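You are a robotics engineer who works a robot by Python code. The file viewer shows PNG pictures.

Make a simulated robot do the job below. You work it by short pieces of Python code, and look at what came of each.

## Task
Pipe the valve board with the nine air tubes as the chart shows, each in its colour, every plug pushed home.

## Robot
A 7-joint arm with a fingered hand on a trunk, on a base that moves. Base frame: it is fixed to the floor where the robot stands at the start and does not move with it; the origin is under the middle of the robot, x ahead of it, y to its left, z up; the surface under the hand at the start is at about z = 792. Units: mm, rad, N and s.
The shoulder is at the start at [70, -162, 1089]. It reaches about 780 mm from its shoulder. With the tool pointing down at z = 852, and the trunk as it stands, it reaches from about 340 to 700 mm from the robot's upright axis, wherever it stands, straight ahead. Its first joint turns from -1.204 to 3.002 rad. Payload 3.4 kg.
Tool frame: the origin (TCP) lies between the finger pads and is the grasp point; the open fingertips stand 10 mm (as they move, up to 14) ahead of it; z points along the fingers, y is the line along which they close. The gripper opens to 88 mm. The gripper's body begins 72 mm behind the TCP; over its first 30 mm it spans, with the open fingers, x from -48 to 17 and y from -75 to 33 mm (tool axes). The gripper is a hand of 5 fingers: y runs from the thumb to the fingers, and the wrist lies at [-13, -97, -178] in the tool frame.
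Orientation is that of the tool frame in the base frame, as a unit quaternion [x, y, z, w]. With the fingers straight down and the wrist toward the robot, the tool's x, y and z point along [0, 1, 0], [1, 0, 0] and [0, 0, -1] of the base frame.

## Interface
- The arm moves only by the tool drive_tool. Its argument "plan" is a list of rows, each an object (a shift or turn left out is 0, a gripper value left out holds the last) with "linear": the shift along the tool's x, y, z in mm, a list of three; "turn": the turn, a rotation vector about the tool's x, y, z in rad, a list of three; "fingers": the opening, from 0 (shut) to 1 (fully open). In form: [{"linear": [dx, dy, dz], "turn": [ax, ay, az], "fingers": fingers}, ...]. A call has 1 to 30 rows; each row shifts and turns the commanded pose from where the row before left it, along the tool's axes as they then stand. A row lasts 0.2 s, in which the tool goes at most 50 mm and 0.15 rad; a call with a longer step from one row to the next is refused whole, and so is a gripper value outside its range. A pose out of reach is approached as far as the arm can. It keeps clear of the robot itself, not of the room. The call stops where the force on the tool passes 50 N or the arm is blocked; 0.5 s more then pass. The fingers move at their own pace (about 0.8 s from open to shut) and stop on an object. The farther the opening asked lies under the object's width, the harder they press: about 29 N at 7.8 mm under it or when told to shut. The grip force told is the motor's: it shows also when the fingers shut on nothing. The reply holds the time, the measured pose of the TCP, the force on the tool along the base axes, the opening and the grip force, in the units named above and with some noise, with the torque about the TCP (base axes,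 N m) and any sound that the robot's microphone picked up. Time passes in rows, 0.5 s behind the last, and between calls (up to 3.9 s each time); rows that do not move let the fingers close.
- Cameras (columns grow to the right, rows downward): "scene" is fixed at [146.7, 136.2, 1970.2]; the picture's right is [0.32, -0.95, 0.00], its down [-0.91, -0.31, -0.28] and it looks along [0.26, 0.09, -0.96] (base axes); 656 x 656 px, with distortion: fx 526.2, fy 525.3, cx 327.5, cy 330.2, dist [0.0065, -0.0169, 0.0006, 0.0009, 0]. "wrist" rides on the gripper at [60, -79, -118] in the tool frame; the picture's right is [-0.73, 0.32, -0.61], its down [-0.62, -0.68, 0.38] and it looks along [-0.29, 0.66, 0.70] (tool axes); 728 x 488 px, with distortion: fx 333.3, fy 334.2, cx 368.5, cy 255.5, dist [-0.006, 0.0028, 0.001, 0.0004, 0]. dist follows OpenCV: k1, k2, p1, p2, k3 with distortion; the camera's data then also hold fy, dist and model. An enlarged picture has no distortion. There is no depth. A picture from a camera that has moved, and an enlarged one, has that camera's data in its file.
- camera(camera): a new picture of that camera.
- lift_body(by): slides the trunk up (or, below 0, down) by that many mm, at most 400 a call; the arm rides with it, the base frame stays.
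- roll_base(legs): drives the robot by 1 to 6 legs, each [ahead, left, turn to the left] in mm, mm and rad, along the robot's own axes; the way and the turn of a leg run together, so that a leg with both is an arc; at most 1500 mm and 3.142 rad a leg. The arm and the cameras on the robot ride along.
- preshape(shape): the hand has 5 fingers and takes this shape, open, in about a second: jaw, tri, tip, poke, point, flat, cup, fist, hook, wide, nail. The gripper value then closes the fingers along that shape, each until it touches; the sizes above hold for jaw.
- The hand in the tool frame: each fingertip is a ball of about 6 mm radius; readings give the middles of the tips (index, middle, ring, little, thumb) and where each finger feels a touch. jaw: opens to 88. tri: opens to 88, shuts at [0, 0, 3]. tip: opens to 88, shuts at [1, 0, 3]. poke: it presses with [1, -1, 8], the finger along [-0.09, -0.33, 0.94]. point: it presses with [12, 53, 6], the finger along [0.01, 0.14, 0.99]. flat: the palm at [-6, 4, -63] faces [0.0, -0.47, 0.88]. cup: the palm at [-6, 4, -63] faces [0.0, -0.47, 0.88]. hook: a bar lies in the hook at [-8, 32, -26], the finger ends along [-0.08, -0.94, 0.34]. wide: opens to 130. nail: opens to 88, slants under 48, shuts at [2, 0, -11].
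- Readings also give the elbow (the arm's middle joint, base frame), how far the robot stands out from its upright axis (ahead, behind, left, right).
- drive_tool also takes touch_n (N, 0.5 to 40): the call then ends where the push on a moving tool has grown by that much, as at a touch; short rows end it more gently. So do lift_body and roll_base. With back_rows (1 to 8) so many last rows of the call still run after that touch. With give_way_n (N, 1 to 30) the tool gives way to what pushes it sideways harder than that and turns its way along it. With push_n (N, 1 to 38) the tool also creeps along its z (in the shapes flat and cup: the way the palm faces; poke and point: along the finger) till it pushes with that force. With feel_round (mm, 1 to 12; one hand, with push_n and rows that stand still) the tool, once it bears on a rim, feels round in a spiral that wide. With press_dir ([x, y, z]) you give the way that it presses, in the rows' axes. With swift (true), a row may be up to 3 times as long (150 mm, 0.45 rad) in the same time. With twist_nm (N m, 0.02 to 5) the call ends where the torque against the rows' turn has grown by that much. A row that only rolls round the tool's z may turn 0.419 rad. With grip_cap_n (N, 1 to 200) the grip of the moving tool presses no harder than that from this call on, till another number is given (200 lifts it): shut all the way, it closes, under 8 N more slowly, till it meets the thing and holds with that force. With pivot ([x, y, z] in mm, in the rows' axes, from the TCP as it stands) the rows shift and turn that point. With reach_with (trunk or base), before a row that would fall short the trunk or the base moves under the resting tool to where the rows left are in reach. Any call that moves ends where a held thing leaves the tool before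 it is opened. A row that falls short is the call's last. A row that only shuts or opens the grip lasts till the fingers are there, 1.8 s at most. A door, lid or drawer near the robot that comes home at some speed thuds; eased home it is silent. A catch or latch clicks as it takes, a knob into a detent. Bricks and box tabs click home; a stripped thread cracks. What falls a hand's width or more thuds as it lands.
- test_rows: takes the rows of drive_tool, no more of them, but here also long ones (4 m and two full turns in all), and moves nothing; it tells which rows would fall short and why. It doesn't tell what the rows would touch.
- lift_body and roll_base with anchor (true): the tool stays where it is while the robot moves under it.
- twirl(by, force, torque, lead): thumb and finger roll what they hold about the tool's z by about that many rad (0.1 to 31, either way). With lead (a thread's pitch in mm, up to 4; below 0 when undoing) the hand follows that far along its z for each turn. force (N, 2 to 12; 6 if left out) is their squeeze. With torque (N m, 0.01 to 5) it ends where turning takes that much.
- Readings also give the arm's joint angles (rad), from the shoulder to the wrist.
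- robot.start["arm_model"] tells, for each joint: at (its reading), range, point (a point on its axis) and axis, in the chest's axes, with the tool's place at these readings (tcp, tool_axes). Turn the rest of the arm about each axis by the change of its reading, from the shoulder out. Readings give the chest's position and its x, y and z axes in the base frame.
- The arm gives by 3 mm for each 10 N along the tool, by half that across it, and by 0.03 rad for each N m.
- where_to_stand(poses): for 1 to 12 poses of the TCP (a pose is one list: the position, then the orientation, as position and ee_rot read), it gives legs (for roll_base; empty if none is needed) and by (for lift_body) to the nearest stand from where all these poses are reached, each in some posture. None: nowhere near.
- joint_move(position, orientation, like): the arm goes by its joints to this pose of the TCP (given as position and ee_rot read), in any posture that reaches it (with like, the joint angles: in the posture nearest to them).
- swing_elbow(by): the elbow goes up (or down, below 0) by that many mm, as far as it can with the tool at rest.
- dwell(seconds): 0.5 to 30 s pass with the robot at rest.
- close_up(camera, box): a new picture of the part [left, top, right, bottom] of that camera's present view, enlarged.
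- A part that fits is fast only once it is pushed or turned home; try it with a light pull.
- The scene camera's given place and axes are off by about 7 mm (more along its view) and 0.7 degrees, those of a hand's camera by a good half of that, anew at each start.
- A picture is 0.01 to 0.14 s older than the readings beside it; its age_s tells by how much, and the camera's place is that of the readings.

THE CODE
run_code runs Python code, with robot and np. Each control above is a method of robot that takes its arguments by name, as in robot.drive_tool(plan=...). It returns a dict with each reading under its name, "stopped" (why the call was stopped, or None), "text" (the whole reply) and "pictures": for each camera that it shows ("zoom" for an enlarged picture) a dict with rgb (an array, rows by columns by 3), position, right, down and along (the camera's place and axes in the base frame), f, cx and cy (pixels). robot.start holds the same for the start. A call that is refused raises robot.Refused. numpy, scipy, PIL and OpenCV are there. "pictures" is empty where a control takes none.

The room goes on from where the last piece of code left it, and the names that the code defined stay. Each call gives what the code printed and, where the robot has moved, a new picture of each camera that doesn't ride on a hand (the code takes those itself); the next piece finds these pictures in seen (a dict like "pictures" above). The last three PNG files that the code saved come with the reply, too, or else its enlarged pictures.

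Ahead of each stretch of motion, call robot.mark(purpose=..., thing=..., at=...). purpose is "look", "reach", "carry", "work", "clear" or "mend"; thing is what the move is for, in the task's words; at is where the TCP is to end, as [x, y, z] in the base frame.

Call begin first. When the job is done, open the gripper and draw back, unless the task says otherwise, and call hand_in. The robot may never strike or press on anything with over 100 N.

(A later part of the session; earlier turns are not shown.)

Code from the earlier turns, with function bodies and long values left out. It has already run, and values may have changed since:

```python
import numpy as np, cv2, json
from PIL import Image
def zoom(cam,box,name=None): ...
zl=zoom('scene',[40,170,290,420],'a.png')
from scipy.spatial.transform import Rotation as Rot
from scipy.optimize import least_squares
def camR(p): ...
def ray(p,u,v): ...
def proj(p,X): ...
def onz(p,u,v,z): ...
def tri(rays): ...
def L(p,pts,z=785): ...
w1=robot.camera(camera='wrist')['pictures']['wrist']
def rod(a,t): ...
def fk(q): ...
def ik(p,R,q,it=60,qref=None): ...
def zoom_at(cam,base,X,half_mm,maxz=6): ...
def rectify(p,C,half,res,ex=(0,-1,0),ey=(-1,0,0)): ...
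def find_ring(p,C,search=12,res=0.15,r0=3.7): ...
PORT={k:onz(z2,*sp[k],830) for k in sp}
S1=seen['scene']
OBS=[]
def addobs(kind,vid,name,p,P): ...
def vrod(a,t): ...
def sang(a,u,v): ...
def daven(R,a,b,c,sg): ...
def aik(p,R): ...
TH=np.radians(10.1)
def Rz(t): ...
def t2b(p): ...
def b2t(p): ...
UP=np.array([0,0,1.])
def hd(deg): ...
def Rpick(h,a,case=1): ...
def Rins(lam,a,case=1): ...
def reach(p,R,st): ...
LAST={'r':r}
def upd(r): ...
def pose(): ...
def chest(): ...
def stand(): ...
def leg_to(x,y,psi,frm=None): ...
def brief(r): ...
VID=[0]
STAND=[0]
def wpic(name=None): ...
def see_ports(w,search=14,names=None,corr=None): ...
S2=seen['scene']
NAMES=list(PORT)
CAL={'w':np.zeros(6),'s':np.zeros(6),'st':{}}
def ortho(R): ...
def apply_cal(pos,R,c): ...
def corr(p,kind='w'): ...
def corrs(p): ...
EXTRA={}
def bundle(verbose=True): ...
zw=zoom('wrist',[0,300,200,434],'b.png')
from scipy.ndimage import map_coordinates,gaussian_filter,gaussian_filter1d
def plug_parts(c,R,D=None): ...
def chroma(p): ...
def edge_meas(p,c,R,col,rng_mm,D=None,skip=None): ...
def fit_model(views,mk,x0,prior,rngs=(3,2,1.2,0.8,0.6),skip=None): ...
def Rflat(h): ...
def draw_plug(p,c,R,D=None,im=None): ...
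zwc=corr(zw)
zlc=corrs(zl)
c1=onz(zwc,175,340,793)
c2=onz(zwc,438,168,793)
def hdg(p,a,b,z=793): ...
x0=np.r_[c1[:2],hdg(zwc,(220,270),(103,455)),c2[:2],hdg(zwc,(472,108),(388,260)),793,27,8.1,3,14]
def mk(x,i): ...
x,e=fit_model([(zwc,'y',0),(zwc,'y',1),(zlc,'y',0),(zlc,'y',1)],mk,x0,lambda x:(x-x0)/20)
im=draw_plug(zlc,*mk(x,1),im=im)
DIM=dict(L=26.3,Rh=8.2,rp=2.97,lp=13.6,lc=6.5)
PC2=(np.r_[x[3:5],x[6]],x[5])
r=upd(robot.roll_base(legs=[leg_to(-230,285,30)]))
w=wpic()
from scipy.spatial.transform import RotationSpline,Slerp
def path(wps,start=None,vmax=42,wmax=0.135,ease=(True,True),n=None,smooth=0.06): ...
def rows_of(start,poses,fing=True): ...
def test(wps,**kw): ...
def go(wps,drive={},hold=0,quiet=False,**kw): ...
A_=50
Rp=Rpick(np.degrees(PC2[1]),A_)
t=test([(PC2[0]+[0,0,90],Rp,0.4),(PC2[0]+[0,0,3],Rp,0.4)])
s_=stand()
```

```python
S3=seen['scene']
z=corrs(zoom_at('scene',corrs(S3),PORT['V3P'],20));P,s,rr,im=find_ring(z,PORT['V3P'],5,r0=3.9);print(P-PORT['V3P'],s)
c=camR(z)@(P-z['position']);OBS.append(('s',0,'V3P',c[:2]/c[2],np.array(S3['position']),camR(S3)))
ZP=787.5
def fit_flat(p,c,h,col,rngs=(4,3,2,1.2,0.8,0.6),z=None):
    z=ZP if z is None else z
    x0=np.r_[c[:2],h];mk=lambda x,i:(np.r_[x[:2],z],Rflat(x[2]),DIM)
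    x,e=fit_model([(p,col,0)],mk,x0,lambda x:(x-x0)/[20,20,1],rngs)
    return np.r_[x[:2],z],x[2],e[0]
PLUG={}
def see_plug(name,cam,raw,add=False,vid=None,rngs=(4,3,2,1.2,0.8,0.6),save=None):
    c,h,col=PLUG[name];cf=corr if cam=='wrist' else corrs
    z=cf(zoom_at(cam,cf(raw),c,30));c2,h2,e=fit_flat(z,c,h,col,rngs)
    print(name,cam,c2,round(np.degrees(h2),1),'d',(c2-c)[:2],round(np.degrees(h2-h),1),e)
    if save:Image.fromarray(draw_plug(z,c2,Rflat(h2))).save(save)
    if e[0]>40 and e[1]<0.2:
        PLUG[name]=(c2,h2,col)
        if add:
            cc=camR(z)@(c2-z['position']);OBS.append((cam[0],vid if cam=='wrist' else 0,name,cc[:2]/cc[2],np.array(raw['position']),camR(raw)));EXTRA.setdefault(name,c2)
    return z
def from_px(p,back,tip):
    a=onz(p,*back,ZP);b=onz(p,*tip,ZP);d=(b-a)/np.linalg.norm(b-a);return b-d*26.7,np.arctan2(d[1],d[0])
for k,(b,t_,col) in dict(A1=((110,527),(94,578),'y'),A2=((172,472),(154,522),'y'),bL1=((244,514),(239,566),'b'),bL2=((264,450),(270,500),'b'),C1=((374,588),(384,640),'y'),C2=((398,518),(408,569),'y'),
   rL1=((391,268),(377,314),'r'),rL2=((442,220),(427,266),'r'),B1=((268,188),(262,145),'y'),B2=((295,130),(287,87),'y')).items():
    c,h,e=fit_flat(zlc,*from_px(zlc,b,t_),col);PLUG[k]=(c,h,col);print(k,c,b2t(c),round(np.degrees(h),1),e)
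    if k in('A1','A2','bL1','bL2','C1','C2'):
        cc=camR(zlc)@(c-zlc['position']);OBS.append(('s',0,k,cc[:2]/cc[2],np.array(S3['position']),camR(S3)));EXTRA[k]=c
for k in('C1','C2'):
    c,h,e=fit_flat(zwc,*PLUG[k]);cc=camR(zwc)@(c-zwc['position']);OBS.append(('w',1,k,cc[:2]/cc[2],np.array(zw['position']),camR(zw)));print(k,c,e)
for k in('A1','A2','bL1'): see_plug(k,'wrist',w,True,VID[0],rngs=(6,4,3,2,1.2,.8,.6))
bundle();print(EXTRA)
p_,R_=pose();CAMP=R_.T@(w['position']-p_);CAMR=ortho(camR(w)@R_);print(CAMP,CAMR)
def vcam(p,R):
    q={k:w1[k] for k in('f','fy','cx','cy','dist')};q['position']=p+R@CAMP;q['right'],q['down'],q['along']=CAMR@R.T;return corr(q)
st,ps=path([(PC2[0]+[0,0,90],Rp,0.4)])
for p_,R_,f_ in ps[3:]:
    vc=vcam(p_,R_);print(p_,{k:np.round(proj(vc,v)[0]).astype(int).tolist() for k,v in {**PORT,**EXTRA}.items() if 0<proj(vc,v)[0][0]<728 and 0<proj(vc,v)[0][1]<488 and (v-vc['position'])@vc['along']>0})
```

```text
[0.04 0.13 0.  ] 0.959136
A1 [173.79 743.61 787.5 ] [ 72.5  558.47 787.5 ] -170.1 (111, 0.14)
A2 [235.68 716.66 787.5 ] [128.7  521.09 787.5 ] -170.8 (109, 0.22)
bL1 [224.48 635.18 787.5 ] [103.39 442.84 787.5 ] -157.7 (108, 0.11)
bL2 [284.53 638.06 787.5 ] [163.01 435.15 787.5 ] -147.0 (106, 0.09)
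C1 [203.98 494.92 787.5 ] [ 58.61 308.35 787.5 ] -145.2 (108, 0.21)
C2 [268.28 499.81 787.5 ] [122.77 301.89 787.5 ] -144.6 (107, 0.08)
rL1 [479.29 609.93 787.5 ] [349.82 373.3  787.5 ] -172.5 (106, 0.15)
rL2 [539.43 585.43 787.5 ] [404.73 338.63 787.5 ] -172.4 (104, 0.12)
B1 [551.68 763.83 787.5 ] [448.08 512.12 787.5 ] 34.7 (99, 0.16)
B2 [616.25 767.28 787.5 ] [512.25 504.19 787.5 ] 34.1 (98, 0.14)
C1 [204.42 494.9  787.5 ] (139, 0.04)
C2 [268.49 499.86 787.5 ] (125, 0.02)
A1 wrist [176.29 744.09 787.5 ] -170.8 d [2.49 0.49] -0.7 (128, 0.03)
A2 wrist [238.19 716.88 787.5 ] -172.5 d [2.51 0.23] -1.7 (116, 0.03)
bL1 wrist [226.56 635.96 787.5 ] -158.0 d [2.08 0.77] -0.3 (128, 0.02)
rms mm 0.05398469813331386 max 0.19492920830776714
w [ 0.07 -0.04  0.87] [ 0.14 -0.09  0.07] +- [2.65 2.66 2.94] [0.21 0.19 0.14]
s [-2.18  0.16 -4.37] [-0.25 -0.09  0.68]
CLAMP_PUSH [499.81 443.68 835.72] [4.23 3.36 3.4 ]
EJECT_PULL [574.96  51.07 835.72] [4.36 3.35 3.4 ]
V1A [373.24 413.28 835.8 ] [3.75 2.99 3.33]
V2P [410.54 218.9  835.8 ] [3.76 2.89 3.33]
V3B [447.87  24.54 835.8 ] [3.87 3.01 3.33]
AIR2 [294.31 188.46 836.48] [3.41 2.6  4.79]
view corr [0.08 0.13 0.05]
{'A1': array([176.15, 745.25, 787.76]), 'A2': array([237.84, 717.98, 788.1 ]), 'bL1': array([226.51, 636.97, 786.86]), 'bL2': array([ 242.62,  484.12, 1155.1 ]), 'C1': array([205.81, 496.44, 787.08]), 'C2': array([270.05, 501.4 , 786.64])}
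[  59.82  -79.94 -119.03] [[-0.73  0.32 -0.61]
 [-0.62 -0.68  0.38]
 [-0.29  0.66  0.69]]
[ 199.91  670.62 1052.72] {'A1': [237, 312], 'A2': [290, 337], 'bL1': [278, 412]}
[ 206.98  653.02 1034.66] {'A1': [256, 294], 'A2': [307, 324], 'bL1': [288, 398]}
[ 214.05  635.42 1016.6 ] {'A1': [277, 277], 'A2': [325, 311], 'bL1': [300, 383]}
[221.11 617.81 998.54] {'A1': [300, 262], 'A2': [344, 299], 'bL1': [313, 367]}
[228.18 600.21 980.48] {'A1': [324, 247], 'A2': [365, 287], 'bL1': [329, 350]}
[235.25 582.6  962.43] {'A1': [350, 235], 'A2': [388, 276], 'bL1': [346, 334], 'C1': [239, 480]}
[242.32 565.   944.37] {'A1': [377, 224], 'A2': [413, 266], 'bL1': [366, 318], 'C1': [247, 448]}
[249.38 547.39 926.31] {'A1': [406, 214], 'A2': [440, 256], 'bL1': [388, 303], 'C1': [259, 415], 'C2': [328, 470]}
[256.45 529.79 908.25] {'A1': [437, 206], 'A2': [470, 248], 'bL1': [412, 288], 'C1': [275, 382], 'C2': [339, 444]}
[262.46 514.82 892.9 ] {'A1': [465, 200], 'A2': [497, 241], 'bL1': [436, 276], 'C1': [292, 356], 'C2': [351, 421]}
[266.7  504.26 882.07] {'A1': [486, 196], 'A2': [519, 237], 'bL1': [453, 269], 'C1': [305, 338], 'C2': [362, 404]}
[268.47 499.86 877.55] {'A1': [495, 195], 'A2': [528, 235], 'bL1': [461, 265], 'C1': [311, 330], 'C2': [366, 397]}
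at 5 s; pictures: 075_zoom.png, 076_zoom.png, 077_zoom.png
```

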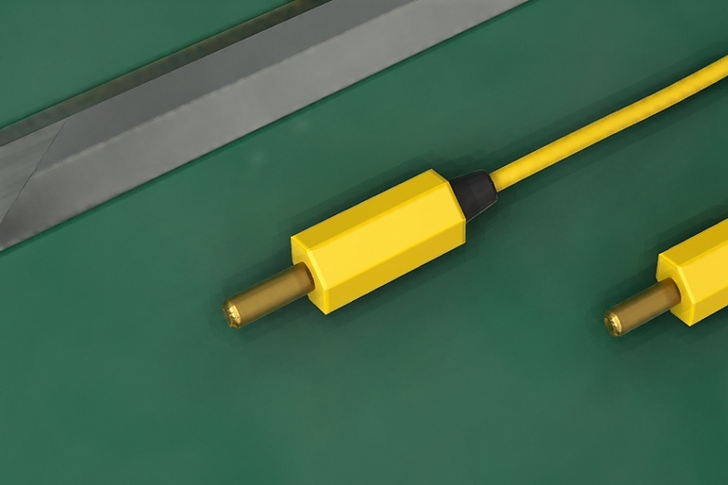

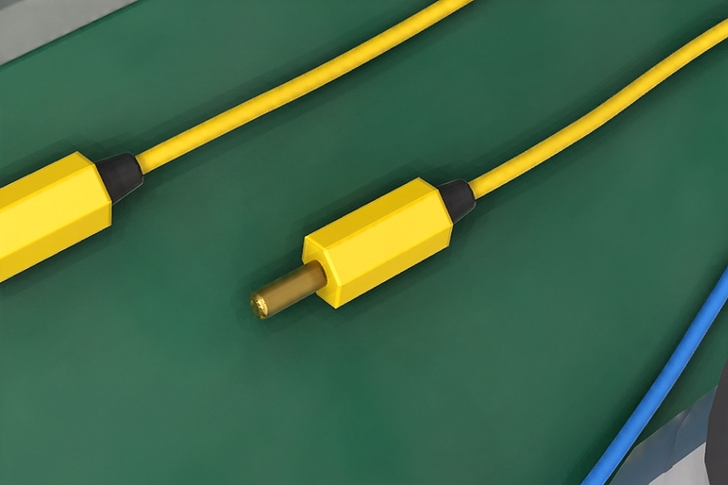

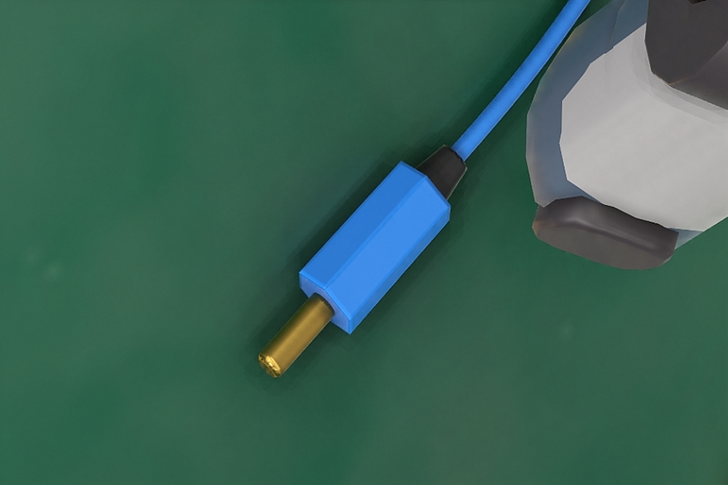

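```python
import inspect
def bundle(verbose=True):
    names=NAMES+list(EXTRA);n=len(names);vids=sorted({o[1] for o in OBS if o[0]=='w'})
    x0=np.r_[CAL['w'],CAL['s'],np.array([PORT[k] if k in PORT else EXTRA[k] for k in names]).ravel(),np.zeros(6*len(vids))]
    idx=np.array([names.index(o[2]) for o in OBS]);uv=np.array([o[3] for o in OBS]);Ps=np.array([o[4] for o in OBS]);Rs=np.array([ortho(o[5]) for o in OBS])
    isw=np.array([o[0]=='w' for o in OBS]);vi=np.array([vids.index(o[1]) if o[0]=='w' else 0 for o in OBS])
    grp=[[i for i,k in enumerate(NAMES) if k[0] in s] for s in('CRE','V','A')]+[list(range(len(NAMES),n))]
    def f(x,raw=False):
        X=x[12:12+3*n].reshape(n,3);V=x[12+3*n:].reshape(-1,6)
        c=np.where(isw[:,None],x[:6]+V[vi],x[6:12])
        Xc=np.einsum('nij,nj->ni',Rs,X[idx]-Ps)-c[:,:3];Xc=Rot.from_rotvec(c[:,3:]).apply(Xc)
        e=(Xc[:,:2]/Xc[:,2:]-uv)*Xc[:,2:]
        if raw:return e
        sig=0.1+0.0003*Xc[:,2:]
        pri=[x[:3]/3,x[3:6]/0.006,x[6:9]/8,x[9:12]/0.012,(V[:,:3]/0.25).ravel(),(V[:,3:]/0.001).ravel()]
        for g in grp: pri.append((X[g,2]-X[g,2].mean())/0.05)
        r_=(e/sig).ravel();return np.r_[np.sign(r_)*np.sqrt(8*(np.sqrt(1+r_*r_/4)-1)),np.concatenate(pri)]
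    s=least_squares(f,x0,x_scale='jac');x=s.x
    CAL['w']=x[:6];CAL['s']=x[6:12];X=x[12:12+3*n].reshape(n,3)
    for k,p in zip(names,X):
        (PORT if k in PORT else EXTRA)[k]=p
    global ZP;ZP=float(X[len(NAMES):,2].mean())
    C=np.sqrt(np.diag(np.linalg.pinv(s.jac.T@s.jac)))
    if verbose:
        e=f(x,True);print('rms mm',np.sqrt((e**2).mean()),'max',np.abs(e).max());print('w',x[:3],np.degrees(x[3:6]),'+-',C[:3],np.degrees(C[3:6]));print('s',x[6:9],np.degrees(x[9:12]),'ZP',ZP,C[14+3*len(NAMES)])
        for k in('CLAMP_PUSH','EJECT_PULL','V1A','V2P','V3B','AIR2'):i=names.index(k);print(k,PORT[k],C[12+3*i:15+3*i])
        print('view corr',np.abs(x[12+3*n:].reshape(-1,6)[:,:3]).max(1))
EXTRA['bL2']=PLUG['bL2'][0].copy();bundle()
for k in EXTRA: PLUG[k]=(EXTRA[k].copy(),)+PLUG[k][1:]
c,h,_=PLUG['C2'];Rp=Rpick(np.degrees(h),A_)
robot.mark(purpose='reach',thing='plug of the yellow air tube',at=c.tolist())
r=go([(c+[-4,10,85],Rp,0.38)]);print(r['fingertips'],r['elbow'])
w=wpic('a.png')
```

```text
rms mm 0.06416692487635622 max 0.24796490189070372
w [0.29 0.   1.03] [ 0.14 -0.09  0.06] +- [2.6  2.63 2.88] [0.2  0.18 0.14]
s [-3.35 -0.17 -4.19] [-0.23 -0.16  0.67] ZP 786.7213197605207 3.668774284312968
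CLAMP_PUSH [499.94 443.35 835.84] [4.12 3.29 3.29]
EJECT_PULL [574.99  50.83 835.84] [4.26 3.29 3.29]
V1A [373.42 413.   835.9 ] [3.64 2.93 3.25]
V2P [410.65 218.66 835.91] [3.65 2.84 3.25]
V3B [447.93  24.35 835.91] [3.78 2.95 3.25]
AIR2 [294.46 188.33 836.35] [5.48 3.01 4.74]
view corr [0.08 0.12 0.06]
time: 9.0 | position: [266.5, 511.2, 871.9] | force: [0.0, -0.5, -0.3] | torque: [0.04, -0.02, -0.02] | opening: 34.6 | grip_force: 0.1 | joint angles: [1.51, 1.059, -1.805, 1.852, 2.412, -1.271, -0.735] | stopped: None
    joints allow a turn about the tool's z of : [2.793, -0.349]
   off [0.21 0.08 0.18] [0.24 0.11 0.04]
[[-0.2, 23.3, 3.6], [-6.6, -3.1, -38.7], [-20.9, -6.0, -46.1], [-29.9, -5.6, -51.9], [0.1, -22.8, 1.4]] [378.6, 258.9, 1073.5]
at 9 s; pictures: scene, a.png
```

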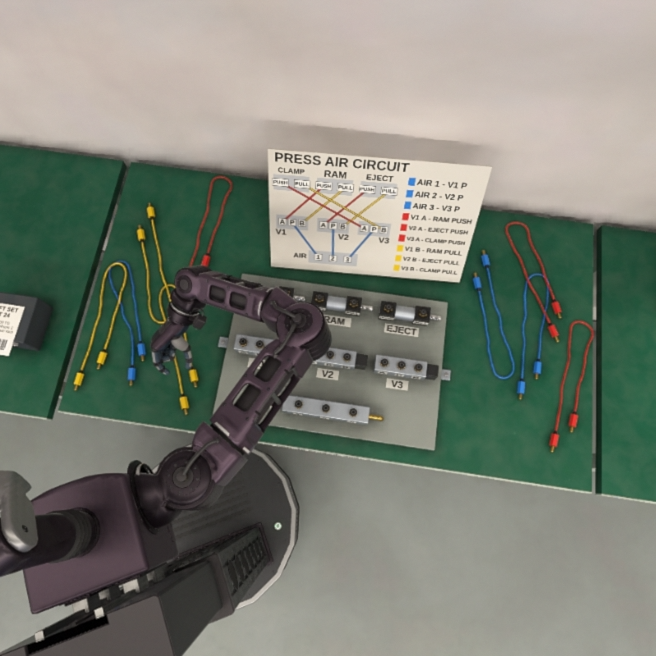

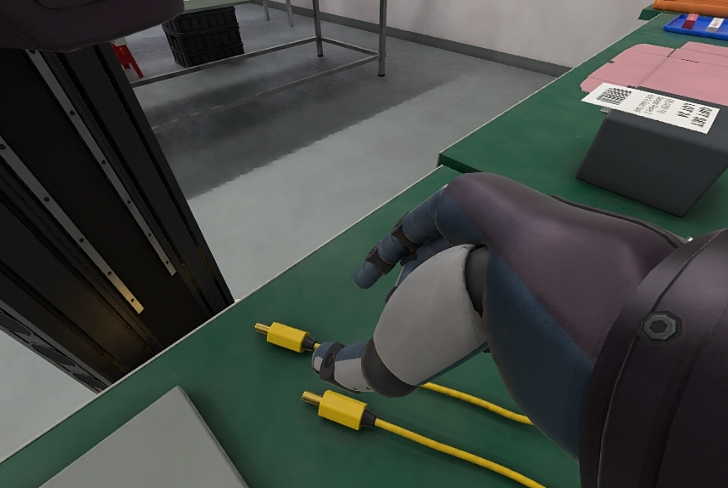

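```python
VID[0]+=1
see_plug('C1','wrist',w,True,VID[0],rngs=(6,4,3,2,1.2,.8,.6),save='a.png');see_plug('C2','wrist',w,True,VID[0],rngs=(6,4,3,2,1.2,.8,.6),save='b.png')
bundle();print(EXTRA)
z=corr(zoom('wrist',[270,210,510,410]));im=z['rgb'].copy();p_,R_=pose()
for t_ in LAST['r']['fingertips']:
    X=p_+R_@np.array(t_);uv=proj(z,X)[0];cv2.circle(im,(int(uv[0]),int(uv[1])),int(6*z['f']/((X-z['position'])@z['along'])),(255,0,255),1)
Image.fromarray(im).save('c.png')
```

```text
C1 wrist [203.65 490.86 786.72] -145.2 d [-2.41 -5.39] -0.0 (100, 0.04)
C2 wrist [268.55 495.71 786.72] -145.0 d [-1.73 -5.41] -0.4 (105, 0.04)
rms mm 0.06334960118219696 max 0.22840365811546878
w [3.91 1.1  1.4 ] [ 0.28 -0.16 -0.07] +- [1.15 2.04 1.79] [0.14 0.14 0.1 ]
s [-0.86 -0.24 -5.8 ] [-0.23 -0.24  0.48] ZP 787.6235548264863 2.516282359405242
CLAMP_PUSH [501.64 439.23 837.21] [1.1  1.4  2.61]
EJECT_PULL [575.35  46.37 837.21] [1.39 1.42 2.61]
V1A [374.99 409.32 837.32] [0.84 1.23 2.45]
V2P [411.56 214.83 837.32] [0.94 1.17 2.45]
V3B [448.17  20.34 837.32] [1.15 1.27 2.45]
AIR2 [295.24 184.91 837.73] [1.01 1.13 4.17]
view corr [0.08 0.11 0.07 0.03]
{'A1': array([179.33, 742.5 , 787.62]), 'A2': array([241.21, 714.95, 787.63]), 'bL1': array([229.2 , 633.78, 787.62]), 'bL2': array([289.39, 636.17, 787.62]), 'C1': array([207.92, 493.22, 787.62]), 'C2': array([272.21, 497.86, 787.62])}
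at 9 s; pictures: a.png, b.png, c.png
```

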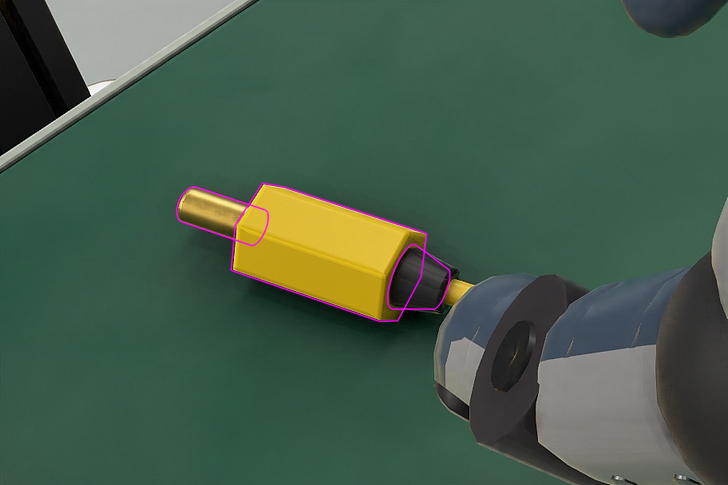

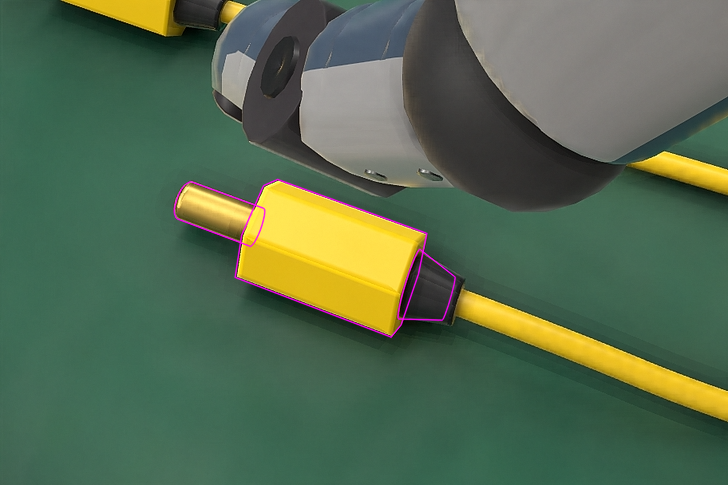

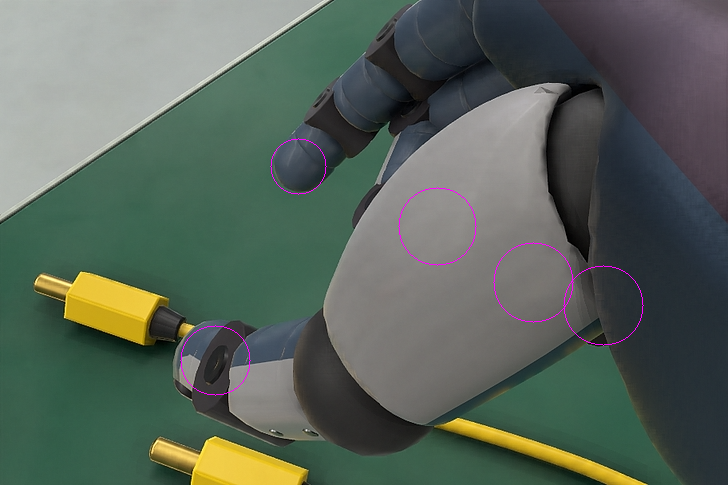

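```python
DIM['lc']=8
for k in EXTRA: PLUG[k]=(EXTRA[k].copy(),)+PLUG[k][1:]
PINCH=np.array([0,0,2.5])
def grasp_pose(name,a=None,case=1,back=1.5,up=0.3):
    c,h,_=PLUG[name];R=Rpick(np.degrees(h),a or A_,case);d=hd(np.degrees(h))
    return c-d*back+UP*up-R@PINCH,R
pg,Rp=grasp_pose('C2')
robot.mark(purpose='reach',thing='plug of the yellow air tube',at=pg.tolist())
r=go([(pg+[0,0,16],Rp,0.34)],vmax=25)
w=wpic('a.png');VID[0]+=1
see_plug('C1','wrist',w,True,VID[0],save='b.png');see_plug('C2','wrist',w,True,VID[0],save='c.png')
bundle();print(EXTRA)
```

```text
time: 10.4 | position: [275.1, 499.8, 806.7] | force: [-0.6, -0.4, 0.2] | torque: [0.0, 0.0, 0.01] | opening: 30.2 | grip_force: 0.0 | joint angles: [1.379, 1.035, -1.859, 1.751, 2.365, -1.206, -0.883] | stopped: None
    joints allow a turn about the tool's z of : [2.967, -0.349]
   off [0.35 0.16 0.86] [-0.09 -0.2  -0.03]
C1 wrist [207.15 492.53 787.62] -145.4 d [-0.77 -0.68] -0.3 (96, 0.05)
C2 wrist [270.95 497.14 787.62] -145.2 d [-1.25 -0.72] -0.2 (75, 0.03)
rms mm 0.06878567671251178 max 0.24078241853826507
w [4.43 1.29 0.74] [ 0.26 -0.16 -0.1 ] +- [1.11 2.02 1.72] [0.13 0.14 0.1 ]
s [-1.04  0.48 -6.07] [-0.26 -0.25  0.47] ZP 787.7505261520488 2.470528523601009
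CLAMP_PUSH [501.38 438.87 838.17] [1.07 1.38 2.53]
EJECT_PULL [574.94  46.23 838.17] [1.37 1.4  2.53]
V1A [374.79 409.   838.22] [0.82 1.21 2.39]
V2P [411.29 214.61 838.22] [0.92 1.15 2.39]
V3B [447.83  20.22 838.22] [1.13 1.25 2.39]
AIR2 [295.02 184.72 838.69] [1.01 1.12 4.13]
view corr [0.09 0.12 0.08 0.26 0.31]
{'A1': array([179.32, 742.37, 787.75]), 'A2': array([241.25, 714.79, 787.75]), 'bL1': array([229.21, 633.54, 787.75]), 'bL2': array([289.39, 636.01, 787.75]), 'C1': array([207.86, 493.04, 787.74]), 'C2': array([272.14, 497.63, 787.76])}
at 10 s; pictures: scene, a.png, b.png, c.png
```

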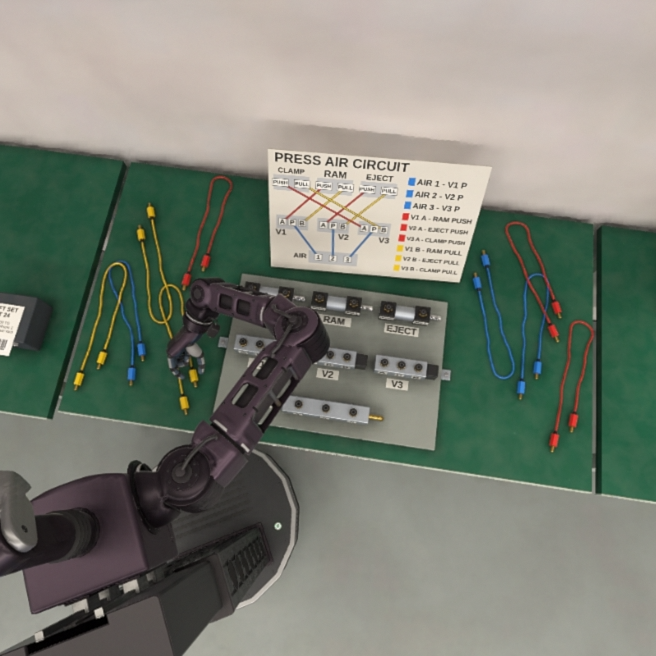

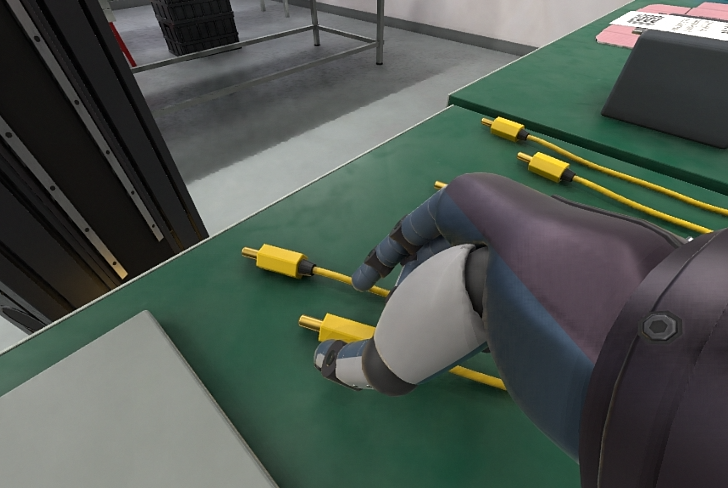

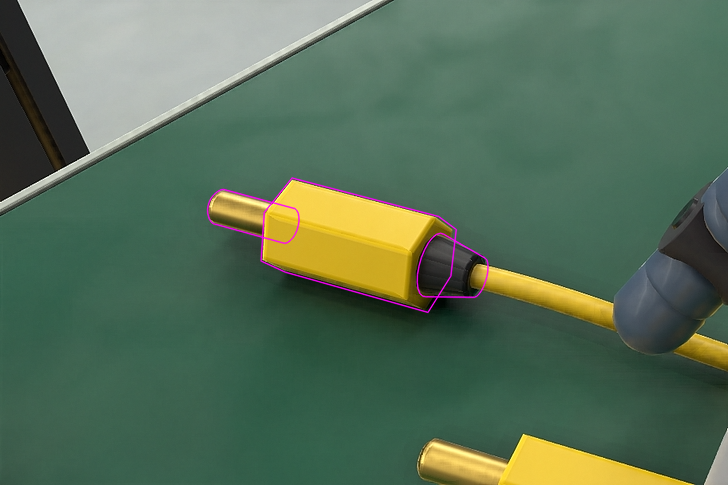

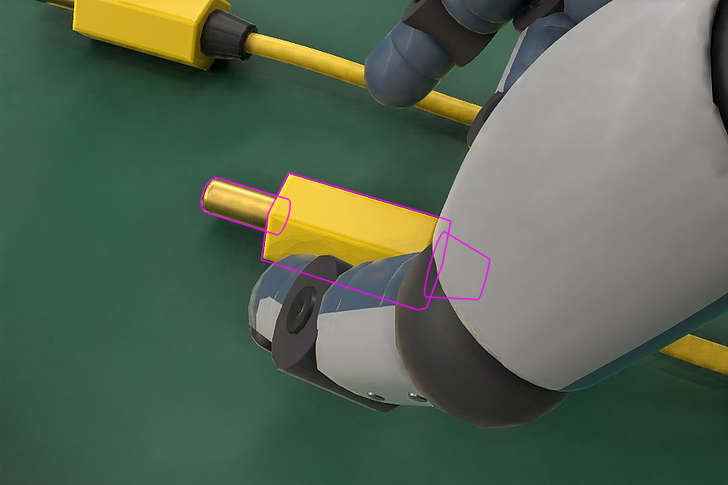

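```python
for k in EXTRA: PLUG[k]=(EXTRA[k].copy(),)+PLUG[k][1:]
pg,Rp=grasp_pose('C2');print(pg)
r=go([(pg+[0,0,-0.5],Rp)],drive=dict(touch_n=2.5),vmax=4);print(r['text'])
w=wpic();z=corr(zoom('wrist',[270,230,450,390]));Image.fromarray(draw_plug(z,PLUG['C2'][0],Rflat(PLUG['C2'][1]))).save('a.png')
```

```text
[274.69 499.4  789.97]
time: 12.1 | position: [272.1, 498.6, 789.5] | force: [-0.2, 0.7, 1.5] | torque: [0.02, 0.03, -0.02] | opening: 30.3 | grip_force: 0.1 | joint angles: [1.337, 1.025, -1.861, 1.724, 2.356, -1.182, -0.911] | stopped: None
    touch : [None, None, None, None, [-5.4, -23.1, 8.7]]
    joints allow a turn about the tool's z of : [2.967, -0.524]
   off [-2.59 -0.8   0.03] [-0.02 -0.22 -0.32]
time: 12.1
position: [272.1, 498.6, 789.5]
ee_rot: [-0.278, 0.898, -0.102, -0.325]
force: [-0.2, 0.7, 1.5]
torque: [0.02, 0.03, -0.02]
opening: 30.3
grip_force: 0.1
shape: tip
fingertips: [[-0.1, 20.0, 3.9], [-6.6, -3.1, -38.7], [-21.0, -6.3, -46.9], [-29.9, -5.6, -51.9], [0.1, -22.1, 0.8]]
touch: [-, -, -, -, [-5.4, -23.1, 8.7]]
joint angles: [1.337, 1.025, -1.861, 1.724, 2.356, -1.182, -0.911]
elbow: [374.9, 265.0, 1040.8]
joints allow a turn about the tool's z of: [2.967, -0.524]
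trunk travel left (down, up): [-575.0, 365.0]
robot x, y, heading: [-75.6, 422.6, 0.69]
stands out: [484.0, 261.0, 261.0, 483.0]
chest position: [-75.9, 422.3, 1091.1]
chest axes: [[0.7701, 0.638, -0.0006], [-0.638, 0.7701, 0.002], [0.0017, -0.0012, 1.0]]
at 12 s; pictures: scene, a.png
```

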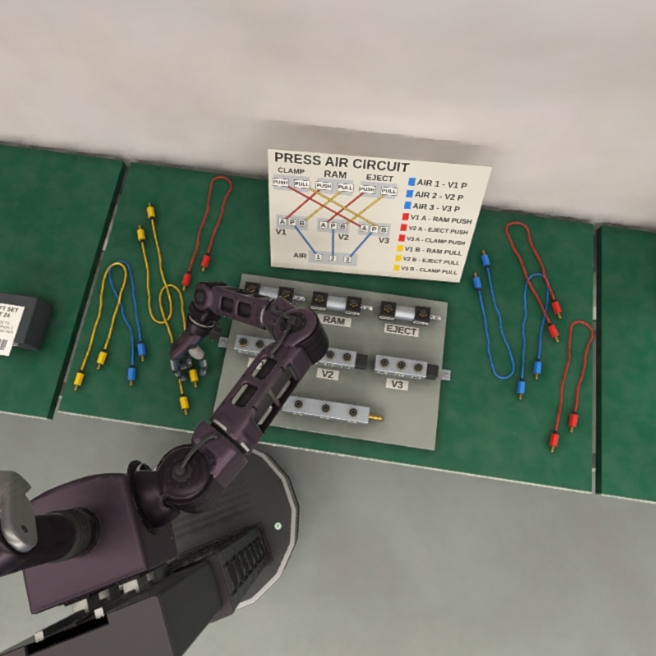

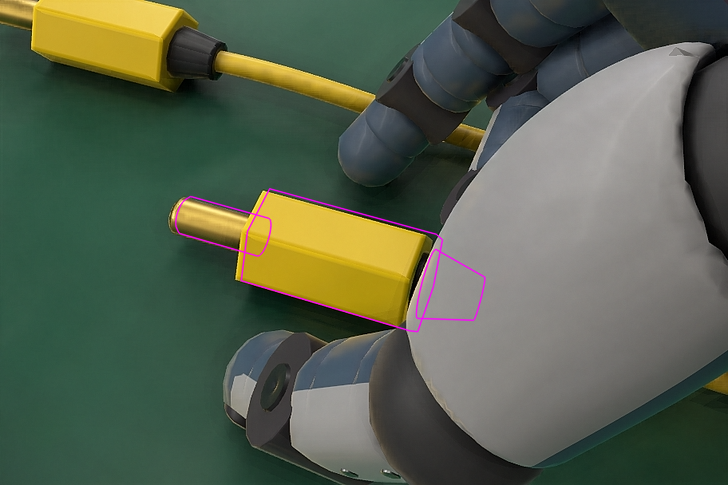

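```python
ZP=786.8
see_plug('C2','wrist',w)
p_,R_=pose();print('in tool',R_.T@(PLUG['C2'][0]-p_))
pg,Rp=grasp_pose('C2',back=1.0,up=1.2);print(pg,p_)
robot.mark(purpose='reach',thing='plug of the yellow air tube',at=pg.tolist())
st,ps=path([(pg,Rp,0.26)],n=1)
rows=rows_of(st,ps)+[{'fingers':0.0}]
r=upd(robot.drive_tool(plan=rows));LAST['f']=0;print(r['text'])
w=wpic();z=corr(zoom('wrist',[270,230,450,390]));Image.fromarray(draw_plug(z,PLUG['C2'][0],Rflat(PLUG['C2'][1]))).save('a.png')
```

```text
C2 wrist [270.77 496.97 786.8 ] -145.1 d [-1.38 -0.66] 0.1 (101, 0.04)
in tool [-0.18 -0.59  3.37]
[272.9  498.46 789.92] [272.1 498.6 789.5]
time: 13.1
position: [273.1, 499.9, 789.8]
ee_rot: [-0.282, 0.895, -0.104, -0.33]
force: [0.4, 0.4, 1.2]
torque: [-0.02, -0.02, 0.01]
opening: 17.2
grip_force: 12.6
shape: tip
fingertips: [[3.4, 6.8, 0.9], [-7.1, -3.2, -44.9], [-20.7, -6.3, -50.8], [-30.5, -6.1, -56.2], [1.6, -6.8, 0.1]]
touch: [[2.6, 6.4, 4.3], -, -, -, [2.3, -7.3, 2.3]]
joint angles: [1.332, 1.014, -1.857, 1.707, 2.365, -1.199, -0.922]
elbow: [376.4, 268.5, 1036.0]
joints allow a turn about the tool's z of: [2.967, -0.349]
trunk travel left (down, up): [-575.0, 365.0]
robot x, y, heading: [-75.6, 422.6, 0.69]
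stands out: [487.0, 261.0, 261.0, 481.0]
chest position: [-75.8, 422.3, 1091.1]
chest axes: [[0.7701, 0.6379, -0.0006], [-0.6379, 0.7701, 0.002], [0.0018, -0.0011, 1.0]]
at 13 s; pictures: scene, a.png
```

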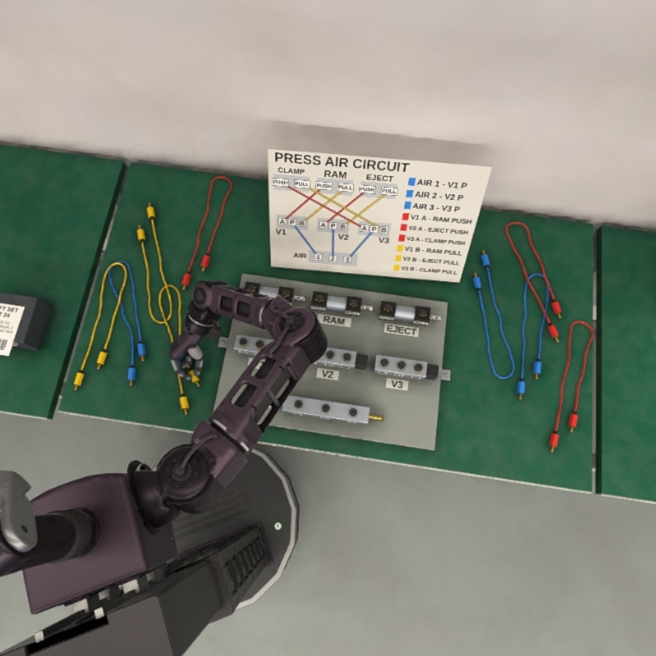

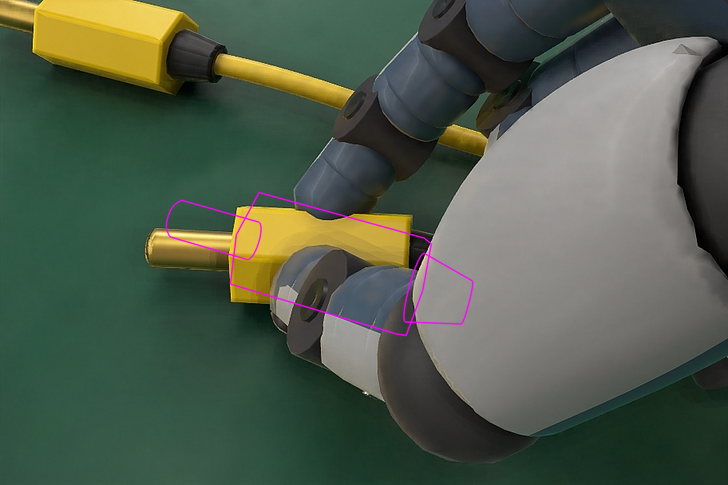

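```python
def cam_tcp(w):
    R=ortho(camR(w)).T@CAMR;return np.array(w['position'])-R@CAMP,R
def fit_free(z,c,R,col,sig=(4,0.4),rngs=(4,3,2,1.2,0.8,0.6),rolls=(0,30),skip=None):
    best=None
    for ro in rolls:
        Rb=R@Rz(np.radians(ro));mk=lambda x,i:(c+x[:3],Rot.from_rotvec(x[3:]).as_matrix()@Rb,DIM)
        x,e=fit_model([(z,col,0)],mk,np.zeros(6),lambda x:np.r_[x[:3]/sig[0],x[3:]/sig[1]],rngs,skip)
        sc=e[0][0]/(0.03+(e[0][1] or 9))
        if best is None or sc>best[0]:best=(sc,*mk(x,0)[:2],e[0])
    return best[1:]
p_,R_=pose()
c,h,col=PLUG['C2']
cf,Rf,e=fit_free(z,c+[0,0,0],Rflat(h+0.25),'y');print(cf,Rf[:,2],e);print('tool',R_.T@(cf-p_),R_.T@Rf)
im=draw_plug(z,cf,Rf)
for t_ in (LAST['r']['fingertips'][0],LAST['r']['fingertips'][4]):
    X=p_+R_@np.array(t_);uv=proj(z,X)[0];cv2.circle(im,(int(uv[0]),int(uv[1])),int(6*z['f']/((X-z['position'])@z['along'])),(0,255,255),1)
Image.fromarray(im).save('a.png')
zs=corrs(zoom_at('scene',corrs(seen['scene']),c,40));Image.fromarray(draw_plug(zs,cf,Rf)).save('b.png')
```

```text
[269.2  496.43 787.02] [-0.64 -0.77  0.01] (79, 0.02)
tool [ 2.14 -0.61  5.48] [[-0.28  0.61  0.74]
 [-0.96 -0.13 -0.26]
 [-0.06 -0.78  0.62]]
at 13 s; pictures: a.png, b.png
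```

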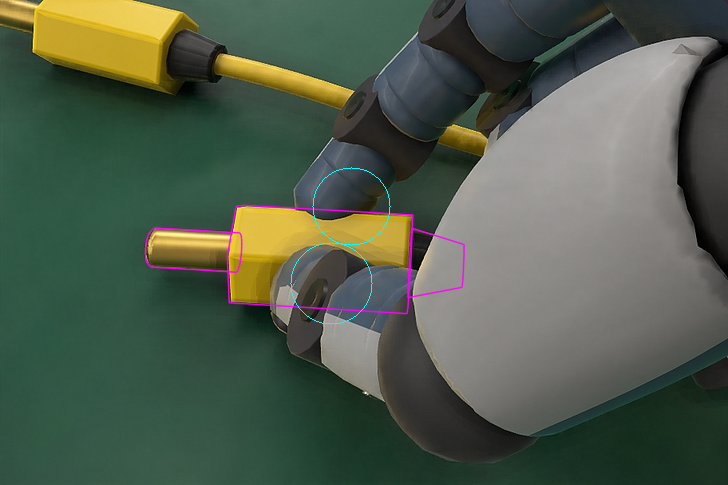

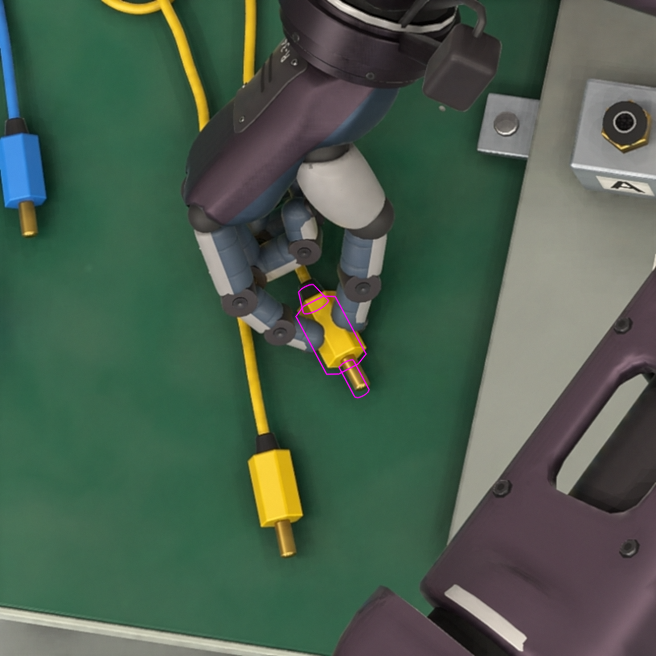

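```python
zc1=corr(zoom('wrist',[200,180,380,300]))
x0=np.r_[PLUG['C1'][0][:2],PLUG['C1'][1],26,8,3,14]
mk=lambda x,i:(np.r_[x[:2],ZP],Rflat(x[2]),dict(L=x[3],Rh=x[4],rp=x[5],lp=x[6],lc=8))
x,e=fit_model([(zc1,'y',0)],mk,x0,lambda x:(x-x0)/20);print(x,e)
DIM=dict(L=x[3],Rh=x[4],rp=x[5],lp=x[6],lc=8)
cf,Rf,e=fit_free(z,cf,Rf,'y',rolls=(0,));print(cf,Rf[:,2],e);print('tool',R_.T@(cf-p_),R_.T@Rf[:,2])
HELD=(R_.T@(cf-p_),R_.T@Rf,'y')
robot.mark(purpose='carry',thing='plug of the yellow air tube',at=(PORT['RAM_PULL']+[0,0,14]).tolist())
r=go([(p_+[0,0,45],R_)],vmax=18);print(r['fingertips'],r.get('touch'))
def see_held(save='a.png',rolls=(0,),rngs=(4,3,2,1.2,0.8,0.6),sig=(4,0.4)):
    global HELD
    z0=zoom('wrist',[262,235,442,355]);p,R=cam_tcp(z0);z=corr(z0)
    cf,Rf,e=fit_free(z,p+R@HELD[0],R@HELD[1],HELD[2],rolls=rolls,rngs=rngs,sig=sig)
    HELD=(R.T@(cf-p),R.T@Rf,HELD[2]);d=HELD[1][:,2]
    print('held c',HELD[0],'axis',d,'a %.1f yaw %.1f'%(np.degrees(np.arctan2(abs(d[0]),d[2])),np.degrees(np.arcsin(d[1]))),'hexx',HELD[1][:,0],'tip',HELD[0]+d*(DIM['L']/2+DIM['lp']),e)
    if save:Image.fromarray(draw_plug(z,cf,Rf)).save(save)
    return z
z=see_held(rolls=(0,30))
zs=corrs(zoom_at('scene',corrs(seen['scene']),c,40));p_,R_=pose();Image.fromarray(draw_plug(zs,p_+R_@HELD[0],R_@HELD[1])).save('b.png')
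```

```text
[205.78 492.27  -2.54  25.95   8.14   2.95  13.75] [(96, 0.03)]
[269.81 496.1  788.02] [-0.66 -0.75 -0.01] (79, 0.02)
tool [ 2.55 -1.22  4.52] [ 0.73 -0.24  0.64]
time: 14.8 | position: [274.0, 498.1, 835.4] | force: [-0.2, 0.0, -0.1] | torque: [0.0, 0.0, 0.01] | opening: 8.0 | grip_force: 12.4 | joint angles: [1.47, 1.068, -1.874, 1.801, 2.405, -1.244, -0.836] | stopped: None
    touch : [[0.7, 6.2, 5.4], None, None, None, [-1.6, -5.8, 3.2]]
    joints allow a turn about the tool's z of : [2.793, -0.349]
   off [ 0.9 -1.8  0.6] [-0.1  -0.03  0.04]
[[4.2, 7.0, 2.3], [-7.3, -2.2, -49.1], [-21.0, -2.8, -54.4], [-31.0, -3.3, -58.7], [-0.7, -5.3, 1.4]] [[0.7, 6.2, 5.4], None, None, None, [-1.6, -5.8, 3.2]]
held c [-3.39  3.45  8.56] axis [ 0.86 -0.45  0.22] a 75.6 yaw -26.9 hexx [-0.44 -0.89 -0.09] tip [19.69 -8.64 14.5 ] (67, 0.07)
at 15 s; pictures: scene, a.png, b.png
```

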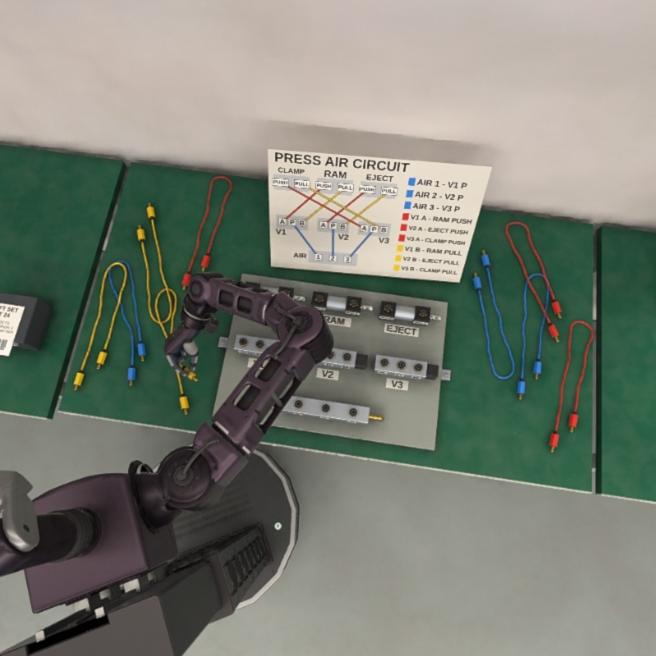

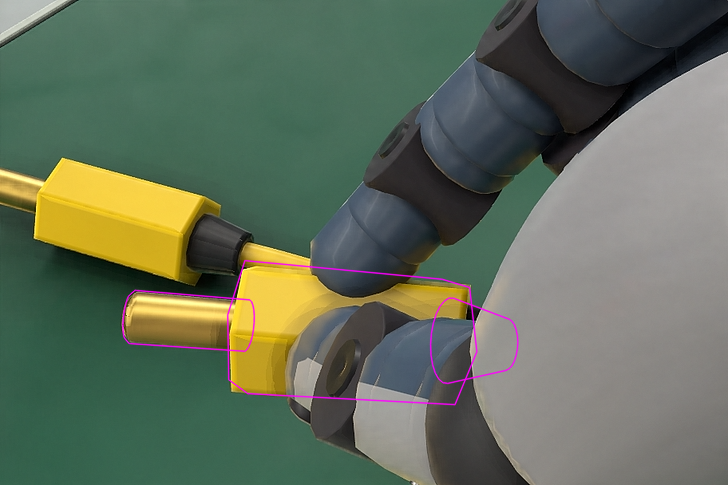

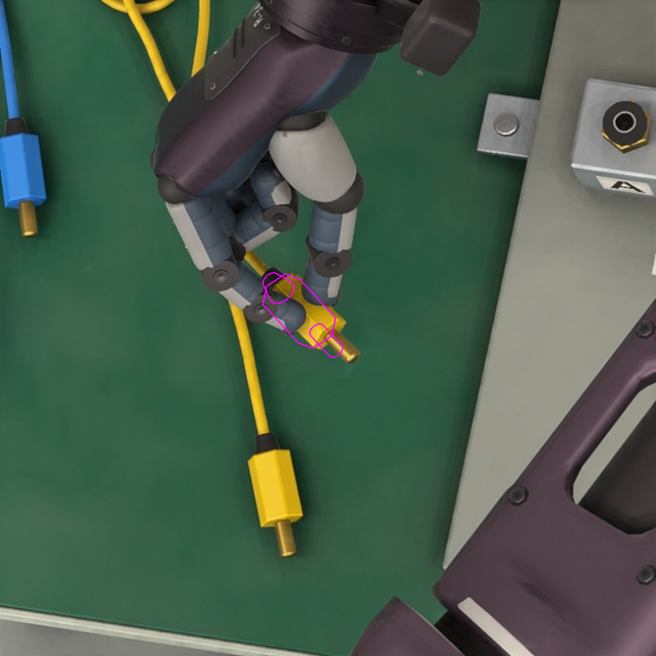

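```python
z0=zoom('wrist',[290,265,412,347]);z=corr(z0);p_,R_=cam_tcp(z0)
zs=corrs(zoom('scene',[130,312,240,422]))
def tips_overlay(z,im=None):
    im=z['rgb'].copy() if im is None else im;p_,R_=pose()
    for t_ in (LAST['r']['fingertips'][0],LAST['r']['fingertips'][4]):
        X=p_+R_@np.array(t_);uv=proj(z,X)[0];cv2.circle(im,(int(uv[0]),int(uv[1])),int(6*z['f']/((X-z['position'])@z['along'])),(0,255,255),1)
    return im
c0=p_+R_@np.array([2,-1.5,4.]);d=R_@np.array([0.66,-0.5,0.56]);d/=np.linalg.norm(d);xx=np.cross(UP,d);xx/=np.linalg.norm(xx)
for ro in(0,15,30,45):
    Rb=np.c_[xx,np.cross(d,xx),d]@Rz(np.radians(ro));mk=lambda x,i:(c0+x[:3],Rot.from_rotvec(x[3:]).as_matrix()@Rb,DIM)
    x,e=fit_model([(z,'y',0),(zs,'y',0)],mk,np.zeros(6),lambda x:np.r_[x[:3]/4,x[3:]/0.4],(4,3,2,1.2,.8,.6))
    cf,Rf,_=mk(x,0);print(ro,R_.T@(cf-p_),R_.T@Rf[:,2],R_.T@Rf[:,0],e)
Image.fromarray(tips_overlay(z,draw_plug(z,cf,Rf))).save('a.png')
Image.fromarray(cv2.resize(tips_overlay(zs,draw_plug(zs,cf,Rf))[180:480,170:470],(900,900),interpolation=cv2.INTER_CUBIC)).save('b.png')
Image.fromarray(cv2.resize(zs['rgb'][180:480,170:470],(900,900),interpolation=cv2.INTER_CUBIC)).save('c.png')
```

```text
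0 [0.27 1.06 4.66] [ 0.69 -0.53  0.49] [-0.16 -0.78 -0.61] [(59, 0.05), (75, 0.03)]
15 [0.27 1.07 4.66] [ 0.69 -0.53  0.49] [-0.16 -0.78 -0.61] [(59, 0.05), (75, 0.03)]
30 [0.5  0.93 4.41] [ 0.68 -0.53  0.51] [ 0.04 -0.66 -0.75] [(59, 0.05), (75, 0.05)]
45 [0.49 0.94 4.41] [ 0.68 -0.53  0.51] [ 0.04 -0.66 -0.75] [(59, 0.05), (75, 0.05)]
at 15 s; pictures: a.png, b.png, c.png
```

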